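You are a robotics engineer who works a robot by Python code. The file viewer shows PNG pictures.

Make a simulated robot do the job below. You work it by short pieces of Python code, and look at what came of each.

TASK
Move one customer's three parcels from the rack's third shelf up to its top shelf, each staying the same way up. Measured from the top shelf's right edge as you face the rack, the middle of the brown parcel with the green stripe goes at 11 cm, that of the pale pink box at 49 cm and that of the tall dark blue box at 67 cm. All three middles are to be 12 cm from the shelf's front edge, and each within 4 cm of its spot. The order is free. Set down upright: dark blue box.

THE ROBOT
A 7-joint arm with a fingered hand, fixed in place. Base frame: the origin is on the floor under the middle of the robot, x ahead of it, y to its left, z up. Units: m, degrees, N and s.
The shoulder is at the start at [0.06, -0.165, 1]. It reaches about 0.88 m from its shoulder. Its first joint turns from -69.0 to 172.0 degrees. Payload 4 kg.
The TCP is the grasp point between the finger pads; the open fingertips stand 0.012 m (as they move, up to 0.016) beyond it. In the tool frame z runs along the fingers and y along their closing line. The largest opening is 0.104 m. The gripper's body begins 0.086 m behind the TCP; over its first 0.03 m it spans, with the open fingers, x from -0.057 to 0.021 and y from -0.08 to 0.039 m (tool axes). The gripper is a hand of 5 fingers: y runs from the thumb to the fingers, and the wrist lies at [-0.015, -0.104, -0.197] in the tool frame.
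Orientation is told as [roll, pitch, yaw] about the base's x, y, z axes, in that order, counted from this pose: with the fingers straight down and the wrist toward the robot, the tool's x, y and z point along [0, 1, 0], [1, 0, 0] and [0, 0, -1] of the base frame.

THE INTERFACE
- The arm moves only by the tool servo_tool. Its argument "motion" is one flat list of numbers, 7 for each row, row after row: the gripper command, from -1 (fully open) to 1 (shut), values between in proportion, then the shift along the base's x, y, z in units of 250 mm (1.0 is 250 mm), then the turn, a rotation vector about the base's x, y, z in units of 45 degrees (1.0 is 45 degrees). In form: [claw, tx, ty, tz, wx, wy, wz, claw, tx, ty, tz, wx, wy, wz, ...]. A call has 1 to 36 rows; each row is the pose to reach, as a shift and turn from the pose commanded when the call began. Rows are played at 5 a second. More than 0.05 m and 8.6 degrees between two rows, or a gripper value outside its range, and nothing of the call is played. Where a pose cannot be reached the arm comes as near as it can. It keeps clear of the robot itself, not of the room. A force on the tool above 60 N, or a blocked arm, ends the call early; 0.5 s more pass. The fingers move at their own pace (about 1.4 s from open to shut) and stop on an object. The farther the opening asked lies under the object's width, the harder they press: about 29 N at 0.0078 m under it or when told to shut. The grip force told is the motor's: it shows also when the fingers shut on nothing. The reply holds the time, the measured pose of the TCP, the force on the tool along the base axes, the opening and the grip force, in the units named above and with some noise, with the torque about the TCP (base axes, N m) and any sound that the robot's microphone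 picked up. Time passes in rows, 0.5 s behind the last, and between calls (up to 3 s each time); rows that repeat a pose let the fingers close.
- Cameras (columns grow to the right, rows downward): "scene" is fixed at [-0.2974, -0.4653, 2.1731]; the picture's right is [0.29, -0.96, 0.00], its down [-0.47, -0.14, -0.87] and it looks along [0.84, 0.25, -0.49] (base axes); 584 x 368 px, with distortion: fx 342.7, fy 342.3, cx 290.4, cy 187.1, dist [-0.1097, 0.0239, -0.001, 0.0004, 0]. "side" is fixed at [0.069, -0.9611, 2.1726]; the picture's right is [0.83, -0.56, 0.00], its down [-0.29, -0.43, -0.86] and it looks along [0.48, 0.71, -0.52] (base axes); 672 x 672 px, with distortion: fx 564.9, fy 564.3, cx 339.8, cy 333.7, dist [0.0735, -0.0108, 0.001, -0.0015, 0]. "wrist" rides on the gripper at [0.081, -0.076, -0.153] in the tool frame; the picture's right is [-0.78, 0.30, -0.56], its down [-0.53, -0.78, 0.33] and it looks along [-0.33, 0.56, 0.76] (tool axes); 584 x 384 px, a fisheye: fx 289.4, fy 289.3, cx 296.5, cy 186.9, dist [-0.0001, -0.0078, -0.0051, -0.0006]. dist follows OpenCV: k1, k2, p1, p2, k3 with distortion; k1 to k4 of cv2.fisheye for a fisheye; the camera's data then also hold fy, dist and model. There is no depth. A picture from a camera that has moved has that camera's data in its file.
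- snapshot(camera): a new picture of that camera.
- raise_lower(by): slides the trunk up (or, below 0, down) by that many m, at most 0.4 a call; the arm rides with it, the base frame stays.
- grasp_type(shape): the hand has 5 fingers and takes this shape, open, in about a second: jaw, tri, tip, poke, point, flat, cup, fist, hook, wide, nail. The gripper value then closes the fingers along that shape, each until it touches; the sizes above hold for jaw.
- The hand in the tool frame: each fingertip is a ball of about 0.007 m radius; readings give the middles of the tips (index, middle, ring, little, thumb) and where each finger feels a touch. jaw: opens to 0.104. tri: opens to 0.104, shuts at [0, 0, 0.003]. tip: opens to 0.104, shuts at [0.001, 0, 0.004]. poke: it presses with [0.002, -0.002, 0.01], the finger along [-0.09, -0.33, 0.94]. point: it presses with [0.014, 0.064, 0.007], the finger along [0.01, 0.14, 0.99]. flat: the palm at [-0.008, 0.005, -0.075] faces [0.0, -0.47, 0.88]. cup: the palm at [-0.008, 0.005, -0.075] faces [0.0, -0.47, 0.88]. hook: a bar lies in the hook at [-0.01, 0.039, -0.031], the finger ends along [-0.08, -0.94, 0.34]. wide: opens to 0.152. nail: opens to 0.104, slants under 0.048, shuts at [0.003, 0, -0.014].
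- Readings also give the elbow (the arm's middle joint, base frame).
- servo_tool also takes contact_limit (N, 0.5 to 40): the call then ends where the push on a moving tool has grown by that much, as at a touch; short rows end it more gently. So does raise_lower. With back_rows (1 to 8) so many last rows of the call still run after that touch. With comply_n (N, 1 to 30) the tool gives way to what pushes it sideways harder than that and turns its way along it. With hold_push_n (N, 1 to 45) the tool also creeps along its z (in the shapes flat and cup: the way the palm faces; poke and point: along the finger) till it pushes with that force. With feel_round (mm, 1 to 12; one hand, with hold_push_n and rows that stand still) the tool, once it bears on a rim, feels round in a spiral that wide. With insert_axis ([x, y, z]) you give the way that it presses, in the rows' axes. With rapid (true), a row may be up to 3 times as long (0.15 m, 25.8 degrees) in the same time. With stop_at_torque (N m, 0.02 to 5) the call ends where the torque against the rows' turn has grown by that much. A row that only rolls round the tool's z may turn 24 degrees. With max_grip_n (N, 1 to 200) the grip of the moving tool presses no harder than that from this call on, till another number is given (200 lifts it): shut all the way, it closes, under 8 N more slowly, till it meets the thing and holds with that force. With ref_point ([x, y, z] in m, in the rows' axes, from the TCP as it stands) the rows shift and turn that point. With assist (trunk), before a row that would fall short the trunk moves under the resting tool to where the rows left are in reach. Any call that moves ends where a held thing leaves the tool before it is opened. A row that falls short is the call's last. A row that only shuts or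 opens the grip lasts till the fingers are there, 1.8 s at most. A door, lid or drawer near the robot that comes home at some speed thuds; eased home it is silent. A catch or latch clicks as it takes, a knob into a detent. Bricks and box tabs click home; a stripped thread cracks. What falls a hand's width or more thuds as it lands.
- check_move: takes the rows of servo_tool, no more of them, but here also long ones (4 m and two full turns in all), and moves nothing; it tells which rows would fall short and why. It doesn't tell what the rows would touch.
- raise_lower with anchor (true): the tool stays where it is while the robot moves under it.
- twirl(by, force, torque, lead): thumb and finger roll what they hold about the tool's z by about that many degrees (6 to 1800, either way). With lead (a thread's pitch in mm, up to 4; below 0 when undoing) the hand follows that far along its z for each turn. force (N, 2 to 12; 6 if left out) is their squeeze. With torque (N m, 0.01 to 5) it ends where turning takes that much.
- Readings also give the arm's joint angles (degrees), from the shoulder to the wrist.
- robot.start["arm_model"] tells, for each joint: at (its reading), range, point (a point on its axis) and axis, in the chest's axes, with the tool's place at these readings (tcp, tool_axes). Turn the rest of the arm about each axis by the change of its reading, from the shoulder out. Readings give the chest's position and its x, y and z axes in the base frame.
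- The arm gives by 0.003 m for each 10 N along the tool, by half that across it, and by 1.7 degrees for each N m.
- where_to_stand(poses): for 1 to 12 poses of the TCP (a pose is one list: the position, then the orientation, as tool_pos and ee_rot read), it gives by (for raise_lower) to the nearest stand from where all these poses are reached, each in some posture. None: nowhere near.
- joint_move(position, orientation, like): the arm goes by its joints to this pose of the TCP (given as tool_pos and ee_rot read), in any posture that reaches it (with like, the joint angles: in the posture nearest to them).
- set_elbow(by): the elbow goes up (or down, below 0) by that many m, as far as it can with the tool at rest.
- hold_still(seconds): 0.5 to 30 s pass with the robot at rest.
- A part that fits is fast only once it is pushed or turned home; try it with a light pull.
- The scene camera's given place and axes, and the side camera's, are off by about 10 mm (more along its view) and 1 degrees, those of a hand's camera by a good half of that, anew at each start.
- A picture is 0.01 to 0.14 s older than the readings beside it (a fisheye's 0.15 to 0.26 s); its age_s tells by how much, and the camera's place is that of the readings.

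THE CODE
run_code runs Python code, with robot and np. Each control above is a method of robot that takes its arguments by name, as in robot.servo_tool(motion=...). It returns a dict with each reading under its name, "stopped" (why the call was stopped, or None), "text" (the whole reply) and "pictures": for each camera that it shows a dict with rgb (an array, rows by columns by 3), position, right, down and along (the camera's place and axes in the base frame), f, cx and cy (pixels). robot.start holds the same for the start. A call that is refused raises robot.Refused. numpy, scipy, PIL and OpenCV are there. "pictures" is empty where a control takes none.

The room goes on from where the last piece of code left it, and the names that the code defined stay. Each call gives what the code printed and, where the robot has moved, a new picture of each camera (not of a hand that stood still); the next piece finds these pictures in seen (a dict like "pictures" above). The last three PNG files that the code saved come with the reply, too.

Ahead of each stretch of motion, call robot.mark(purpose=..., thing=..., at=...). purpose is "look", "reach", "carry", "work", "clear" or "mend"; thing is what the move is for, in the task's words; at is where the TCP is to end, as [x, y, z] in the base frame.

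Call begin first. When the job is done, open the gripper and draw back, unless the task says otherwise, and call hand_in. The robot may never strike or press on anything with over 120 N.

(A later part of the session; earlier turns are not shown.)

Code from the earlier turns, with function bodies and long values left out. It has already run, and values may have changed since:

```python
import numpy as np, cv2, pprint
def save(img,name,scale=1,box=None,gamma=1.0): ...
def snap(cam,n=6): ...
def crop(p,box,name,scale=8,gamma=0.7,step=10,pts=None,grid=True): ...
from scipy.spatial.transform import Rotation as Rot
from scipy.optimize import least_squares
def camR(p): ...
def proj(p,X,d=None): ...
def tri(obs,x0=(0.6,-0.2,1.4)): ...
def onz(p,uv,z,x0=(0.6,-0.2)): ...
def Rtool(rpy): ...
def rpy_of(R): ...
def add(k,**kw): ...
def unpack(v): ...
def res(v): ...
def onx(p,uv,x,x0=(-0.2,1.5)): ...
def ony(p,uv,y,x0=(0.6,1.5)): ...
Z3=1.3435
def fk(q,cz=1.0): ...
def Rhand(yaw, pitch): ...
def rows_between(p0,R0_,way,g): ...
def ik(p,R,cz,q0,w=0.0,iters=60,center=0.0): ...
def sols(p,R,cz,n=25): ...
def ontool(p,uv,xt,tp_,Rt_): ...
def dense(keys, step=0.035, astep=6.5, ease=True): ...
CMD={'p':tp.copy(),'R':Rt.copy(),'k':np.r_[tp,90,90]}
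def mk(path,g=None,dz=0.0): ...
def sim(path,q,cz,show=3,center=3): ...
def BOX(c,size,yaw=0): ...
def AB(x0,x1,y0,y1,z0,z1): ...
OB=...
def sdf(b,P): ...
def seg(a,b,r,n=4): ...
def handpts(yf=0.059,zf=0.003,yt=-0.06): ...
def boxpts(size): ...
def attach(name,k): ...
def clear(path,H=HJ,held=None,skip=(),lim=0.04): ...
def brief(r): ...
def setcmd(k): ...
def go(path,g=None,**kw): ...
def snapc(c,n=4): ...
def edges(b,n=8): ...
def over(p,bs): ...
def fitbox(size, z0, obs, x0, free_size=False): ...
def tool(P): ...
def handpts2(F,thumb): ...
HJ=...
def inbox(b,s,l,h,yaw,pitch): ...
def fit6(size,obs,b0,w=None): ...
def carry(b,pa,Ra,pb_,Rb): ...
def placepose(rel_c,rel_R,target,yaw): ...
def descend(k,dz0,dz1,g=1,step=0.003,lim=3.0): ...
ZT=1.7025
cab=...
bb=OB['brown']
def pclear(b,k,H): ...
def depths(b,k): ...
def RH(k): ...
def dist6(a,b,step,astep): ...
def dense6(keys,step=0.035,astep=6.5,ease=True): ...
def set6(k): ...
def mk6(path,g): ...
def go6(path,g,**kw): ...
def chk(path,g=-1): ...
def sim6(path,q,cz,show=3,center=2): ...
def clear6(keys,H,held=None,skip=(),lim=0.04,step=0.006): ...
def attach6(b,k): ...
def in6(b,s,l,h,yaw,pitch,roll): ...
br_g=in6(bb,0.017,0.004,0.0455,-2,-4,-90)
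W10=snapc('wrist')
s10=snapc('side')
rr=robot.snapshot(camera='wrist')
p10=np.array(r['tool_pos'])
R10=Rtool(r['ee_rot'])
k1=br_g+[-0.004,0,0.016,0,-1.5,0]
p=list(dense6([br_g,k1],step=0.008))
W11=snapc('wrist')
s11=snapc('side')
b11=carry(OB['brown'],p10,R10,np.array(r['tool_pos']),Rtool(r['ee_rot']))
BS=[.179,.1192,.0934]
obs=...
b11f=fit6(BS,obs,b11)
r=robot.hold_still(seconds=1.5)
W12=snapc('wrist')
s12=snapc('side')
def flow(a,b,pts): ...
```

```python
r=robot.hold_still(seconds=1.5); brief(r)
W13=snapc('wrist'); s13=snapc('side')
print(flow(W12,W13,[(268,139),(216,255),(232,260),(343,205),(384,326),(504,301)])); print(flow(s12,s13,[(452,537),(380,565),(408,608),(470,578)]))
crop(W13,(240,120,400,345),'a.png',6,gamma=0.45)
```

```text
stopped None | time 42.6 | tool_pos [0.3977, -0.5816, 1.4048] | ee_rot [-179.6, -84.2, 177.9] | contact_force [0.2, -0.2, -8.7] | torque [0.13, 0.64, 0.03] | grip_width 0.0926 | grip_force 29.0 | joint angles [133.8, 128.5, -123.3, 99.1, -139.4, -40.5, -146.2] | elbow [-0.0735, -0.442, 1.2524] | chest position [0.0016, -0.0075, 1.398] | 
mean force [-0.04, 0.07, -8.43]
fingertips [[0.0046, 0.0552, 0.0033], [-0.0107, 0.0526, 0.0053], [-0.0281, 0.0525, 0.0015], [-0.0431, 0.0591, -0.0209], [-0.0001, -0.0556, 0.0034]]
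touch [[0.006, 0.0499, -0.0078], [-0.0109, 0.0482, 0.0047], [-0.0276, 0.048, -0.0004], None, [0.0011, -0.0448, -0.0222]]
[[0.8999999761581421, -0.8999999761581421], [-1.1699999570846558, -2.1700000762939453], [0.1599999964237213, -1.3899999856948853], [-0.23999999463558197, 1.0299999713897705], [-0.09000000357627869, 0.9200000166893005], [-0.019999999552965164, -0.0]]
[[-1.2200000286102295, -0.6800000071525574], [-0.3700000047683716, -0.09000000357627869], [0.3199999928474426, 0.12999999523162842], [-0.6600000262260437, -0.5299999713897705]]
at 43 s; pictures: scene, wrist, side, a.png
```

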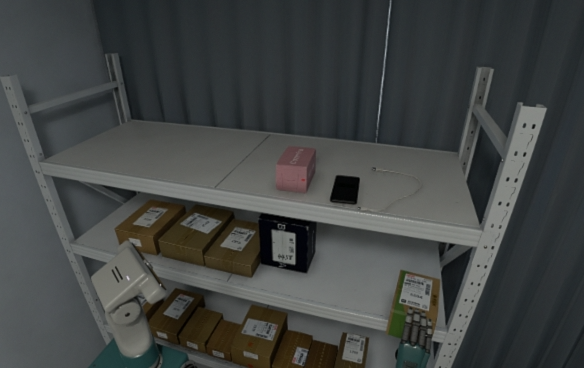

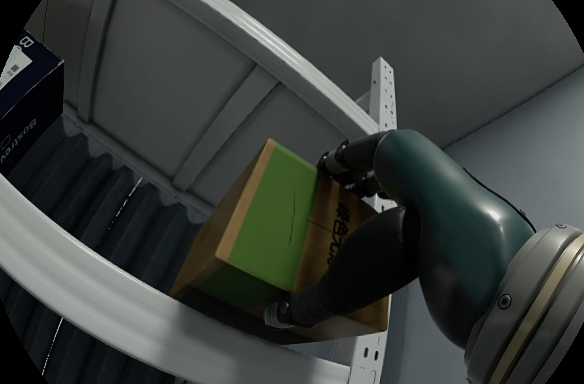

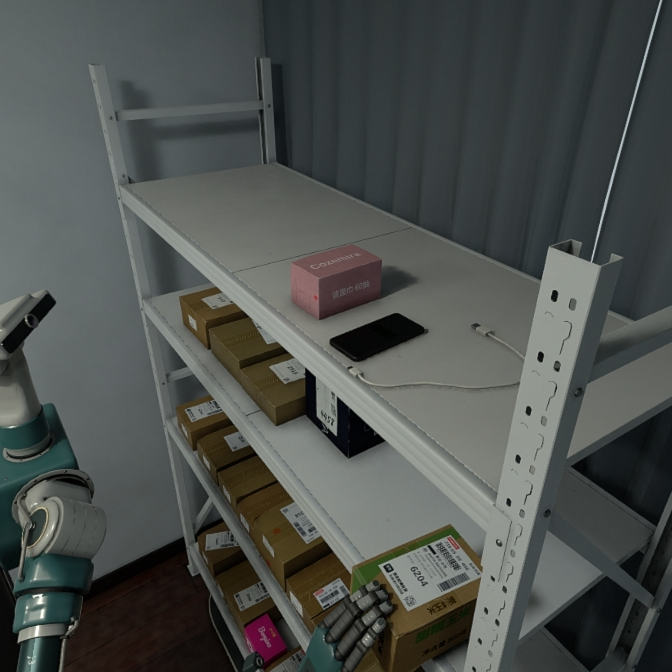

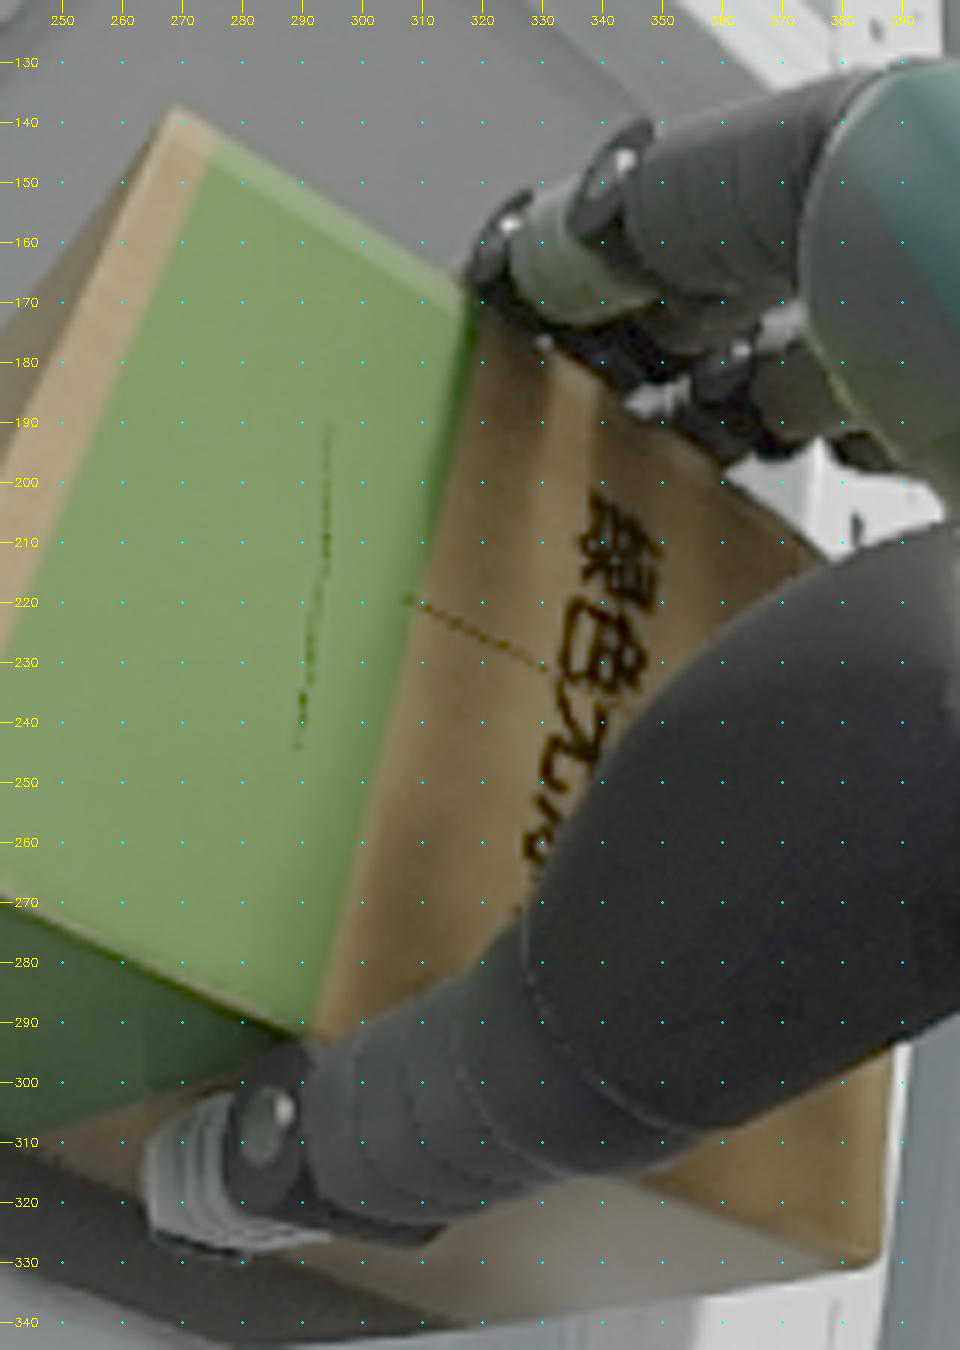

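```python
p13=np.array(r['tool_pos']); R13=Rtool(r['ee_rot'])
obs=[(W13,(-1,1,1),(268.8,136.5)),(W13,(-1,1,-1),(214,255)),(W13,(-1,-1,-1),(386,330.5)),(s13,(1,1,1),(450.6,523.6)),(s13,(-1,1,1),(352.4,565.5)),(s13,(-1,-1,1),(397.7,636.2))]
b13=fit6(BS,obs,b11f)
rel_c=R13.T@(b13[0]-p13); rel_R=R13.T@b13[2]; held=boxpts(np.array(BS))@rel_R.T+rel_c
def place6(rel_c,rel_R,target,boxyaw,k0):
    Rb=Rot.from_euler('z',boxyaw,degrees=True).as_matrix(); Rw=Rb@rel_R.T
    a=least_squares(lambda a:Rot.from_matrix(RH(np.r_[0,0,0,a])@Rw.T).as_rotvec(),k0[3:6]).x
    return np.r_[np.array(target)-Rw@rel_c,a]
BY=-22; ub=np.array([np.cos(np.radians(BY)),np.sin(np.radians(BY)),0])
brF=np.array([0.568,-0.610,ZT+0.0467])
nb=np.array([-ub[1],ub[0],0]); print('cable gap',(cab@nb-(brF@nb+0.0596)-0.002).round(3))
br_p=place6(rel_c,rel_R,brF-0.088*ub,BY,CMD['k']); print(br_p, brF-0.088*ub)
HJp=HJ.copy()
yw=br_p[3]
keysB=[CMD['k'],(0.35,-0.58,1.42,-2,-11,-90),(0.26,-0.572,1.45,-4,-14,-90),(0.235,-0.56,1.56,-8,-14,-90),(0.235,-0.54,1.72,-14,-14,-90),(0.275,-0.53,1.785,yw,-14,-90),(0.37,-0.535,1.785,yw,-11,-90),br_p+[0,0,0.012,0,-0.5,0]]
del OB['brown']
clear6(keysB,HJ,held=held); pB=dense6(keysB,step=0.028); q=sim6(pB,np.array(r['joint angles']),1.397); chk(list(pB)+[br_p],1)
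clear6([br_p],HJ,held=held)
for i in range(0,len(pB),2): 
    P=held@RH(pB[i]).T+pB[i][:3]; print(i,'xmax %.3f zmin %.3f zmax %.3f'%(P[:,0].max(),P[:,2].min(),P[:,2].max()))
```

```text
c [ 0.4717 -0.5963  1.4026] rpy [ 0.2  2.4 -6. ] res [-0.5  0.3  0.1 -0.2 -0.3 -0.8 -0.3 -0.   0.1  0.6 -0.1  2.7]
cable gap [0.04  0.033 0.031 0.017 0.007 0.002 0.003 0.012 0.042]
[  0.4193  -0.5425   1.7482 -17.6323  -8.1741 -90.4371] [ 0.4864 -0.577   1.7492]
110 {'hand-shelf3': (0.039, 0), 'held-shelf3': (0.012, 0), 'held-post': (0.036, 10), 'held-topbeam': (0.014, 109), 'held-top': (0.014, 109), 'hand-topbeam': (0.009, 109), 'hand-top': (0.009, 109)}
0 [  0.388  -0.582   1.408  -2.     -6.808 -90.   ] [ 131.  128. -123.   98. -137.  -43. -147.] el [-0.08 -0.44  1.26] wr [ 0.2  -0.59  1.28] 
3 [  0.318  -0.578   1.428  -2.3   -12.436 -90.   ] [ 121.  134. -115.  102. -132.  -51. -147.] el [-0.13 -0.42  1.27] wr [ 0.15 -0.59  1.28] 
6 [  0.251  -0.57    1.466  -4.727 -14.    -90.   ] [ 111.  142. -105.  109. -127.  -52. -145.] el [-0.18 -0.39  1.3 ] wr [ 0.08 -0.57  1.32] 
9 [  0.235  -0.562   1.546  -7.482 -14.    -90.   ] [ 107.  144.  -91.  115. -120.  -41. -145.] el [-0.19 -0.38  1.32] wr [ 0.07 -0.55  1.4 ] 
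12 [  0.235  -0.552   1.626 -10.347 -14.    -90.   ] [ 109.  140.  -77.  117. -115.  -24. -147.] el [-0.17 -0.4   1.32] wr [ 0.07 -0.54  1.48] 
15 [  0.235  -0.542   1.707 -13.429 -14.    -90.   ] [ 114.  130.  -64.  115. -116.   -4. -147.] el [-0.13 -0.44  1.32] wr [ 0.07 -0.52  1.56] 
18 [  0.264  -0.531   1.78  -17.334 -14.    -90.   ] [ 122.  113.  -57.  111. -129.   16. -143.] el [-0.04 -0.48  1.35] wr [ 0.1  -0.5   1.63] 
21 [  0.344  -0.533   1.785 -17.632 -12.027 -90.   ] [ 129.  103.  -70.  106. -148.   18. -131.] el [ 0.01 -0.5   1.37] wr [ 0.18 -0.5   1.64] 
24 [  0.412  -0.541   1.766 -17.632  -9.077 -90.339] [ 135.   98.  -83.  102. -164.   16. -118.] el [ 0.04 -0.5   1.38] wr [ 0.24 -0.5   1.63] 
25 [  0.419  -0.542   1.76  -17.632  -8.674 -90.437] [ 143.   98.  -92.  101. -164.   16. -120.] el [ 0.04 -0.5   1.38] wr [ 0.24 -0.5   1.63] 
27 every row is in reach
1 {'hand-topbeam': (0.01, 0), 'held-topbeam': (0.002, 0), 'hand-top': (0.01, 0), 'held-top': (0.002, 0)}
0 xmax 0.559 zmin 1.358 zmax 1.456
2 xmax 0.516 zmin 1.375 zmax 1.479
4 xmax 0.465 zmin 1.387 zmax 1.498
6 xmax 0.426 zmin 1.418 zmax 1.531
8 xmax 0.414 zmin 1.471 zmax 1.583
10 xmax 0.411 zmin 1.525 zmax 1.637
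12 xmax 0.411 zmin 1.579 zmax 1.691
14 xmax 0.412 zmin 1.632 zmax 1.745
16 xmax 0.414 zmin 1.686 zmax 1.799
18 xmax 0.440 zmin 1.732 zmax 1.845
20 xmax 0.492 zmin 1.737 zmax 1.847
22 xmax 0.545 zmin 1.738 zmax 1.841
24 xmax 0.585 zmin 1.720 zmax 1.816
at 43 s; pictures: scene, wrist, side
```

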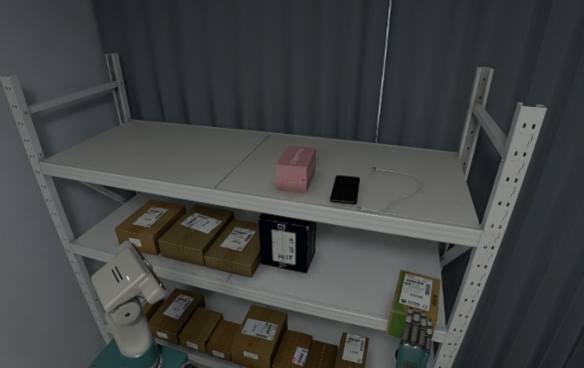

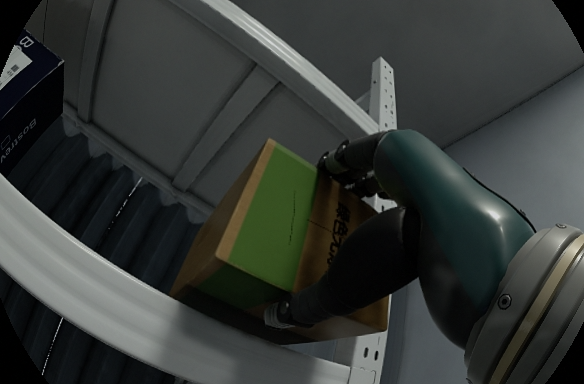

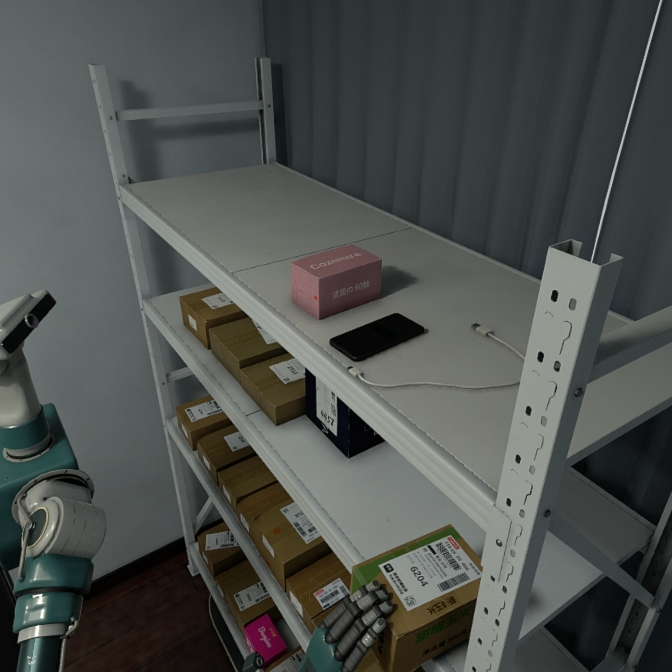

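```python
keysB=[CMD['k'],(0.35,-0.58,1.42,-2,-11,-90),(0.26,-0.572,1.45,-4,-14,-90),(0.233,-0.56,1.56,-8,-14,-90),(0.233,-0.54,1.72,-14,-14,-90),(0.275,-0.53,1.785,yw,-14,-90),(0.37,-0.535,1.785,yw,-12,-90),(0.408,-0.54,1.773,yw,-10,-90.3)]
pB=dense6(keysB,step=0.026); chk(pB,1)
robot.mark(purpose='carry',thing='brown parcel with the green stripe',at=[float(x) for x in br_p[:3]])
r=go6(pB,1)
W14=snapc('wrist'); s14=snapc('side'); c14=snapc('scene')
p14=np.array(r['tool_pos']); R14=Rtool(r['ee_rot']); b14=(p14+R14@rel_c,np.array(BS)/2,R14@rel_R)
crop(W14,(130,80,450,384),'a.png',4,pts=over(W14,[b14]),gamma=0.6,step=20); crop(s14,(330,300,560,540),'b.png',5,pts=over(s14,[b14])); crop(c14,(360,150,470,260),'c.png',9,pts=over(c14,[b14]))
```

```text
27 every row is in reach
stopped None | time 49.3 | tool_pos [0.4094, -0.5385, 1.774] | ee_rot [180.0, -80.1, 162.2] | contact_force [-0.9, 1.2, -8.2] | torque [0.38, 0.57, -0.01] | grip_width 0.0995 | grip_force 28.5 | joint angles [131.7, 95.7, -77.6, 101.8, -161.8, 18.8, -120.5] | elbow [0.049, -0.5046, 1.3836] | chest position [0.0023, -0.0074, 1.3882] | 
fingertips [[0.0055, 0.0532, 0.0043], [-0.0121, 0.0506, 0.0062], [-0.0284, 0.0519, 0.0007], [-0.0431, 0.0591, -0.0209], [-0.0021, -0.0567, 0.0025]]
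touch [[0.0052, 0.0482, 0.0003], [-0.0114, 0.0473, 0.0055], [-0.0284, 0.048, -0.0017], None, [0.0002, -0.0461, -0.0214]]
joints allow a turn about the tool's z of [0.0, 0.0]
pos err [0.0014 0.0015 0.001 ] rot err [ 0.3  0.  -0.1]
at 49 s; pictures: scene, wrist, side, a.png, b.png, c.png
```

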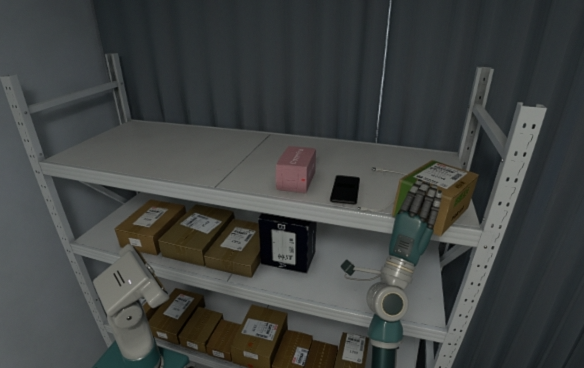

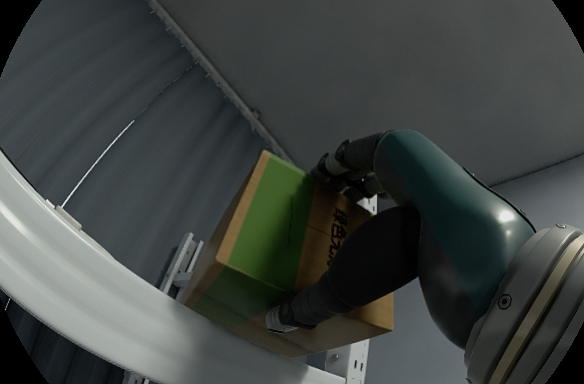

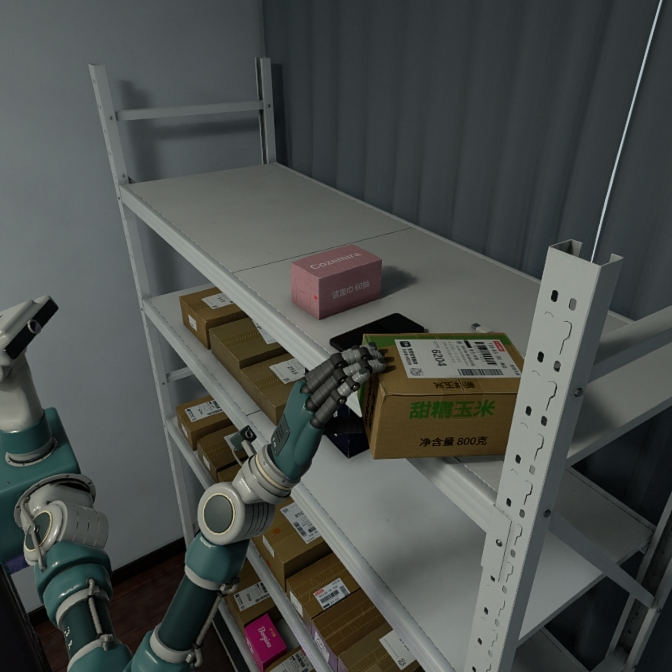

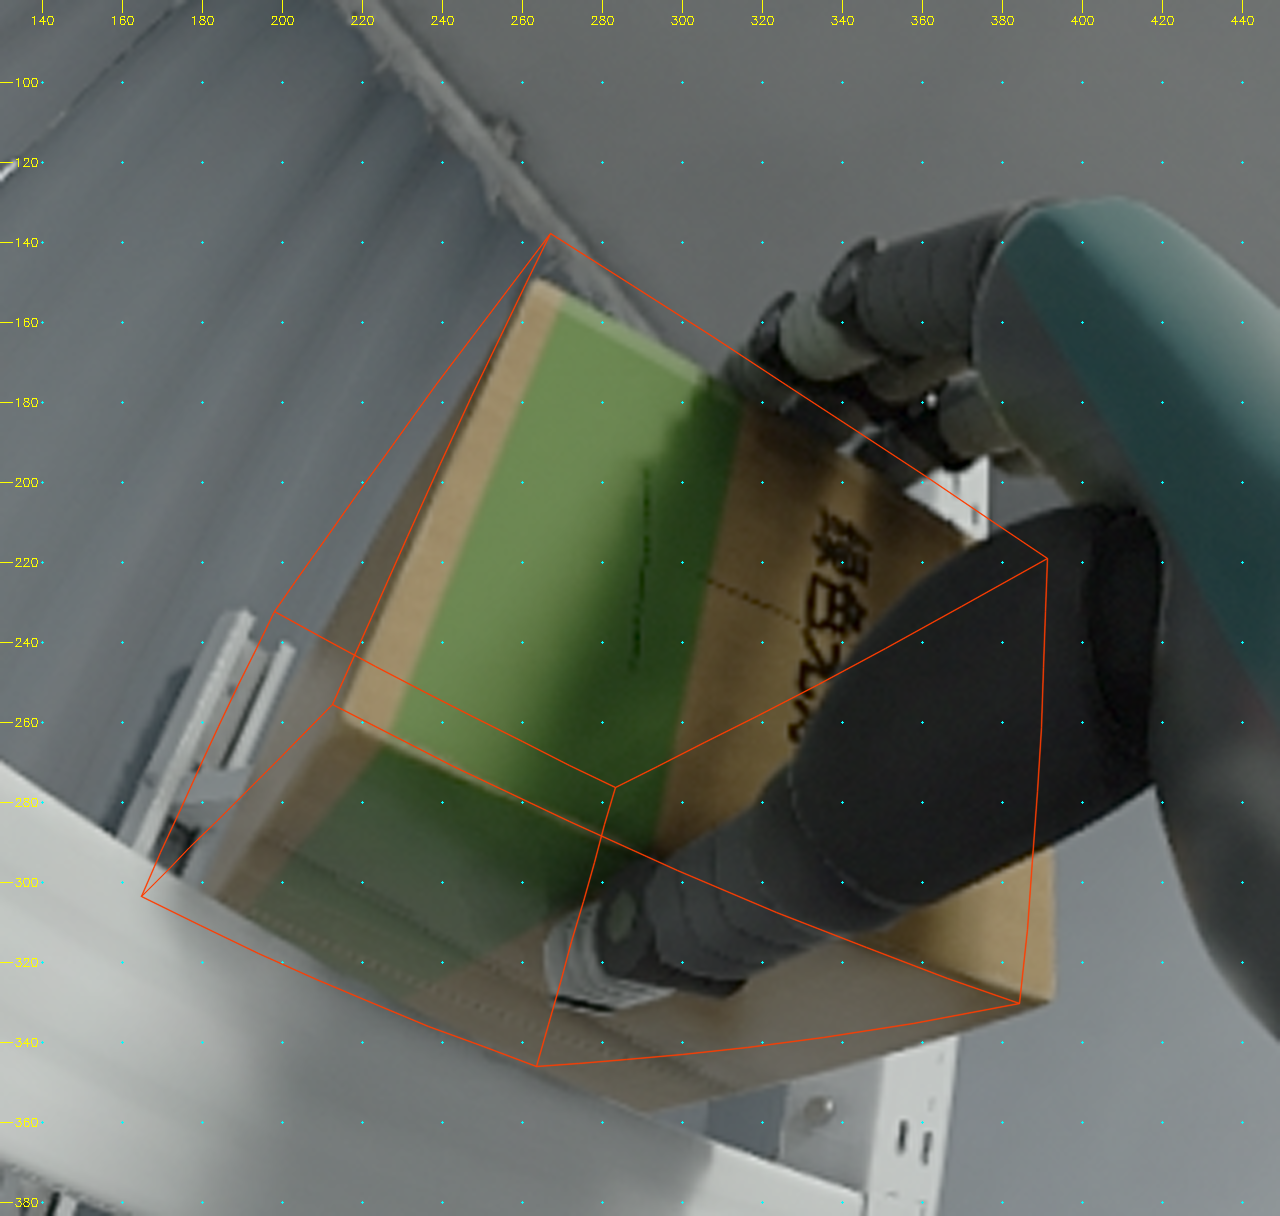

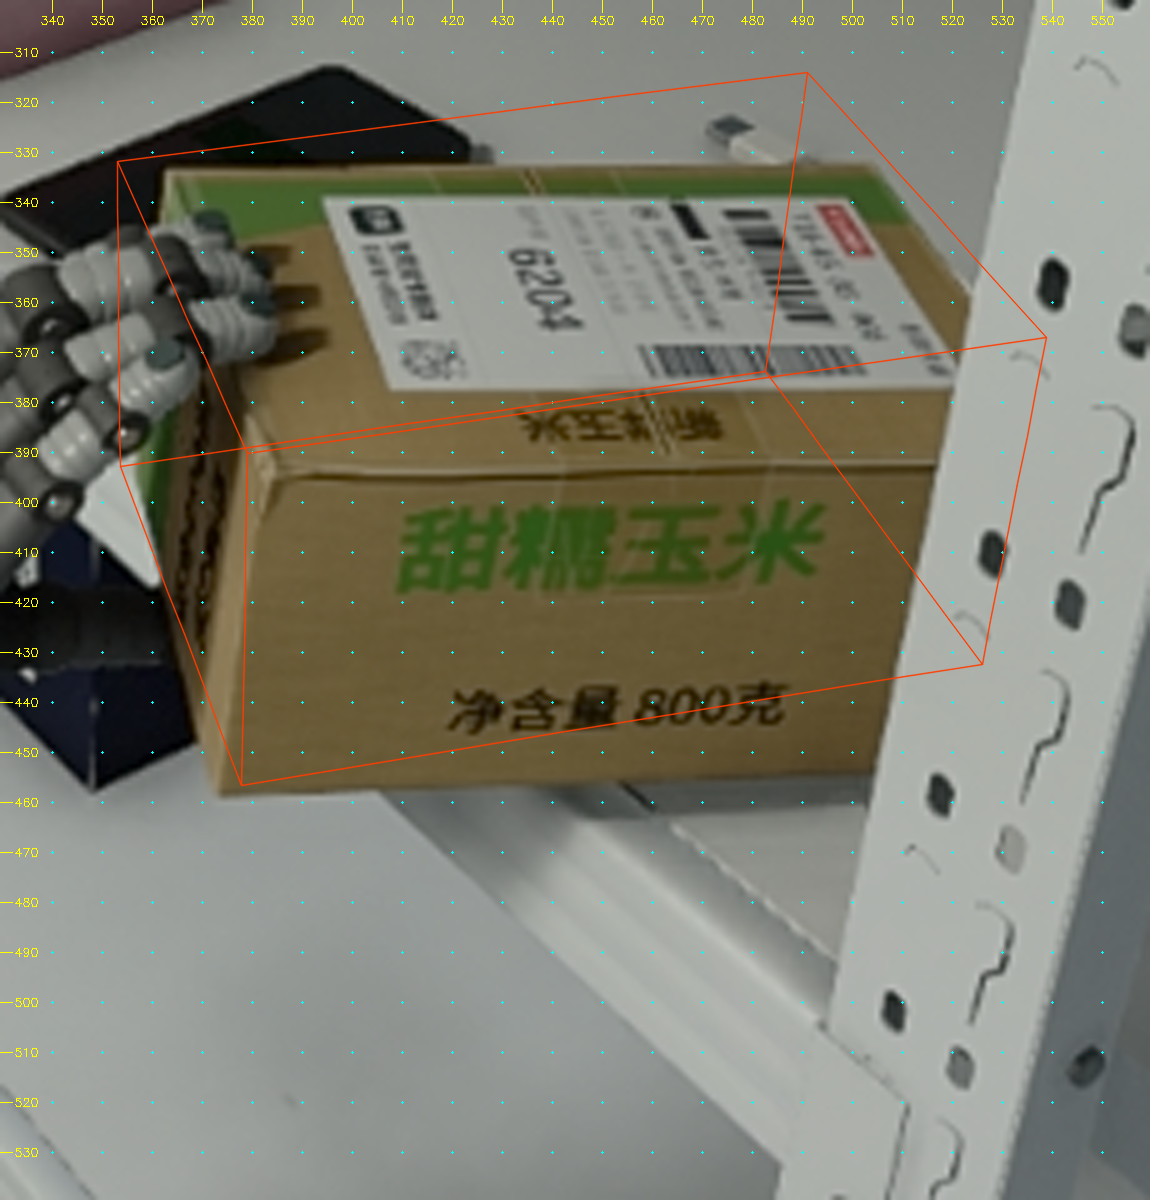

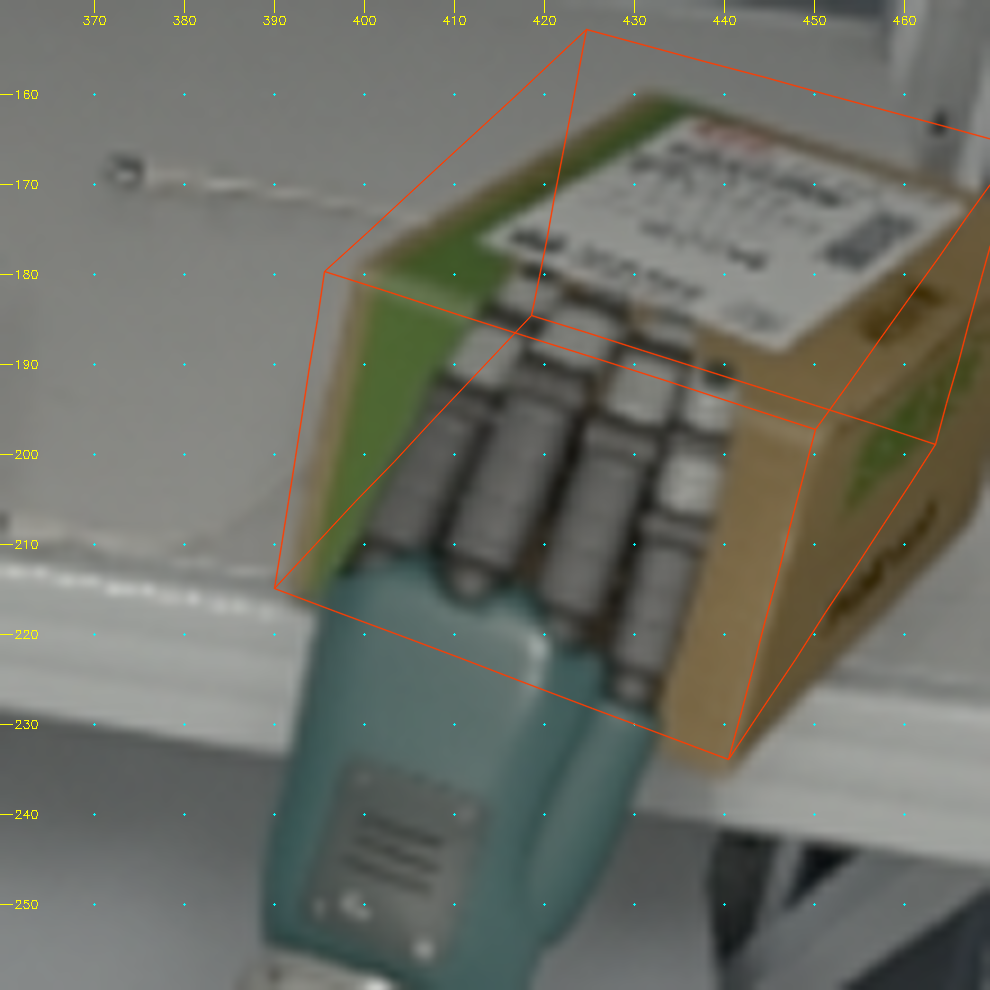

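```python
obs=[(W14,(-1,1,1),(263.3,148.5)),(W14,(-1,1,-1),(215,258.5)),(W14,(-1,-1,-1),(393,329.5)),(s14,(1,1,1),(503.5,332)),(s14,(-1,1,1),(362.8,333)),(s14,(-1,-1,-1),(373.3,459)),(c14,(1,1,1),(432,159.5)),(c14,(-1,1,1),(399,179)),(c14,(-1,-1,-1),(439.7,236))]
b14f=fit6(BS,obs,b14); P=boxpts(np.array(BS))@b14f[2].T+b14f[0]
print('lowest',P[:,2].min()-ZT,'ymin',P[:,1].min())
rel_c=R14.T@(b14f[0]-p14); rel_R=R14.T@b14f[2]; held=boxpts(np.array(BS))@rel_R.T+rel_c
print('top front edge in tool',(np.array([[-1,1,1],[-1,-1,1],[-1,1,-1],[-1,-1,-1]])*np.array(BS)/2)@rel_R.T+rel_c)
for k in [(0.421,-0.534,1.762,-14,-11,-90),(0.421,-0.534,1.755,-14,-12,-90),(0.421,-0.532,1.752,-13,-13,-90),(0.421,-0.534,1.75,-15,-11,-90)]:
    k=np.array(k); R=RH(k); P=held@R.T+k[:3]; on=P[P[:,0]>0.447]
    th=k[:3]+R@np.array([-0.002,-0.0567,0.0025])
    print(k,'c',(k[:3]+R@rel_c).round(3),'rpy',Rot.from_matrix(R@rel_R).as_euler('xyz',degrees=True).round(1),'gap',round(on[:,2].min()-ZT,4),'thumb',th.round(3))
chk([np.array((0.415,-0.536,1.767,-15.5,-11,-90)),np.array((0.421,-0.534,1.755,-14,-12,-90)),np.array((0.421,-0.534,1.745,-14,-12,-90))],1)
```

```text
c [ 0.4749 -0.5826  1.7685] rpy [  1.    3.8 -26.6] res [ 0.1  1.6 -0.2  0.1  0.5  0.3 -0.4 -0.7  0.1 -1.1 -0.8 -0.3 -0.6 -0.2  0.1 -0.9  0.5 -0.2]
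lowest 0.012391065171134086 ymin -0.6779224353520119
top front edge in tool [[ 0.0492  0.0474  0.0079]
 [-0.0685  0.0485 -0.0105]
 [ 0.0518 -0.0434 -0.0139]
 [-0.066  -0.0423 -0.0323]]
[  0.421  -0.534   1.762 -14.    -11.    -90.   ] c [ 0.489 -0.574  1.758] rpy [  1.2   2.7 -22.8] gap 0.0033 thumb [ 0.433 -0.539  1.707]
[  0.421  -0.534   1.755 -14.    -12.    -90.   ] c [ 0.489 -0.574  1.752] rpy [  1.3   1.7 -22.7] gap -0.001 thumb [ 0.434 -0.539  1.7  ]
[  0.421  -0.532   1.752 -13.    -13.    -90.   ] c [ 0.49  -0.571  1.751] rpy [  1.5   0.7 -21.7] gap -0.0013 thumb [ 0.435 -0.537  1.697]
[  0.421  -0.534   1.75  -15.    -11.    -90.   ] c [ 0.489 -0.575  1.746] rpy [  1.2   2.7 -23.8] gap -0.0087 thumb [ 0.433 -0.539  1.695]
3 every row is in reach
at 49 s; pictures: scene, wrist, side
```

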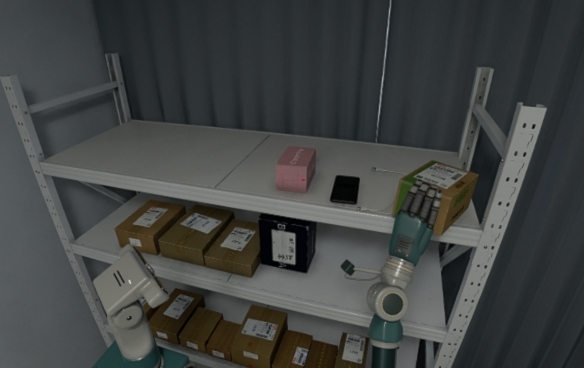

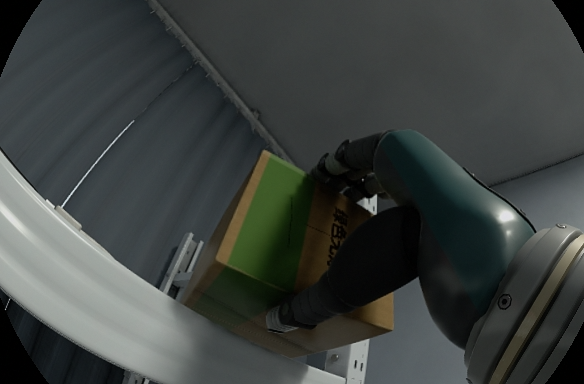

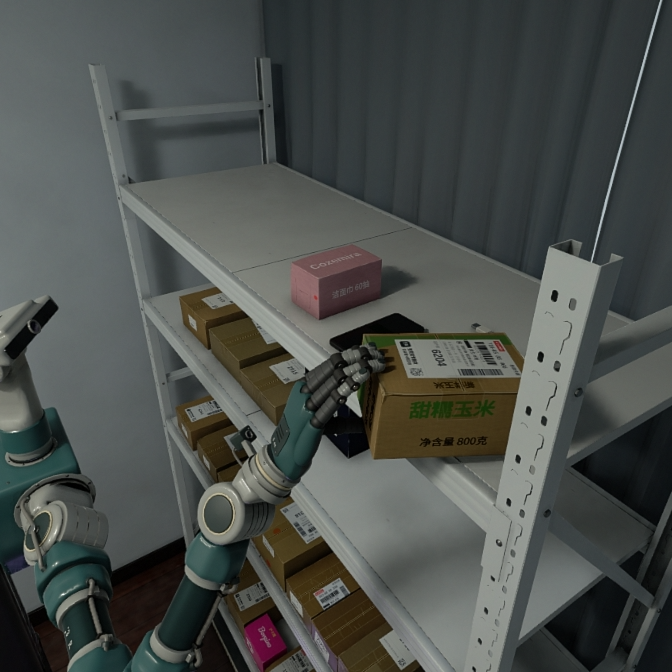

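```python
CMD['k'][:3]+=np.array([0.001,0.001,0.0007]); set6(CMD['k'])
kp=np.array((0.4195,-0.535,1.7495,-14,-11.5,-90))
path=dense6([CMD['k'],(0.417,-0.536,1.764,-14.8,-11.2,-90),(0.4195,-0.535,1.757,-14,-11.5,-90),kp],step=0.005,astep=1.5,ease=False)
robot.mark(purpose='carry',thing='brown parcel with the green stripe',at=[float(x) for x in kp[:3]])
r=go6(path,1,contact_limit=8)
W15=snapc('wrist'); s15=snapc('side'); c15=snapc('scene')
crop(W15,(130,80,450,384),'a.png',4,gamma=0.6,step=20); crop(s15,(330,300,560,540),'b.png',5); crop(c15,(360,150,490,260),'c.png',9)
```

```text
stopped None | time 50.9 | tool_pos [0.418, -0.5349, 1.7515] | ee_rot [-177.9, -77.7, 163.8] | contact_force [-0.9, -0.7, -4.9] | torque [-0.08, 0.18, -0.01] | grip_width 0.0933 | grip_force 29.6 | joint angles [164.8, 97.7, -110.7, 101.5, -164.3, 13.5, -119.8] | elbow [0.0604, -0.5021, 1.3479] | chest position [0.0027, -0.0063, 1.3787] | 
fingertips [[0.0055, 0.0532, 0.0043], [-0.0111, 0.0527, 0.0045], [-0.0269, 0.0534, 0.0006], [-0.0431, 0.0591, -0.0209], [-0.0018, -0.0557, 0.0018]]
touch [[0.0048, 0.0486, 0.0001], [-0.0111, 0.0485, 0.0048], [-0.0269, 0.0488, -0.0024], None, [-0.0005, -0.0454, -0.0212]]
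joints allow a turn about the tool's z of [0.0, 0.0]
pos err [-0.0015  0.0001  0.002 ] rot err [-0.6 -0.7 -0.1]
at 51 s; pictures: scene, wrist, side, a.png, b.png, c.png
```

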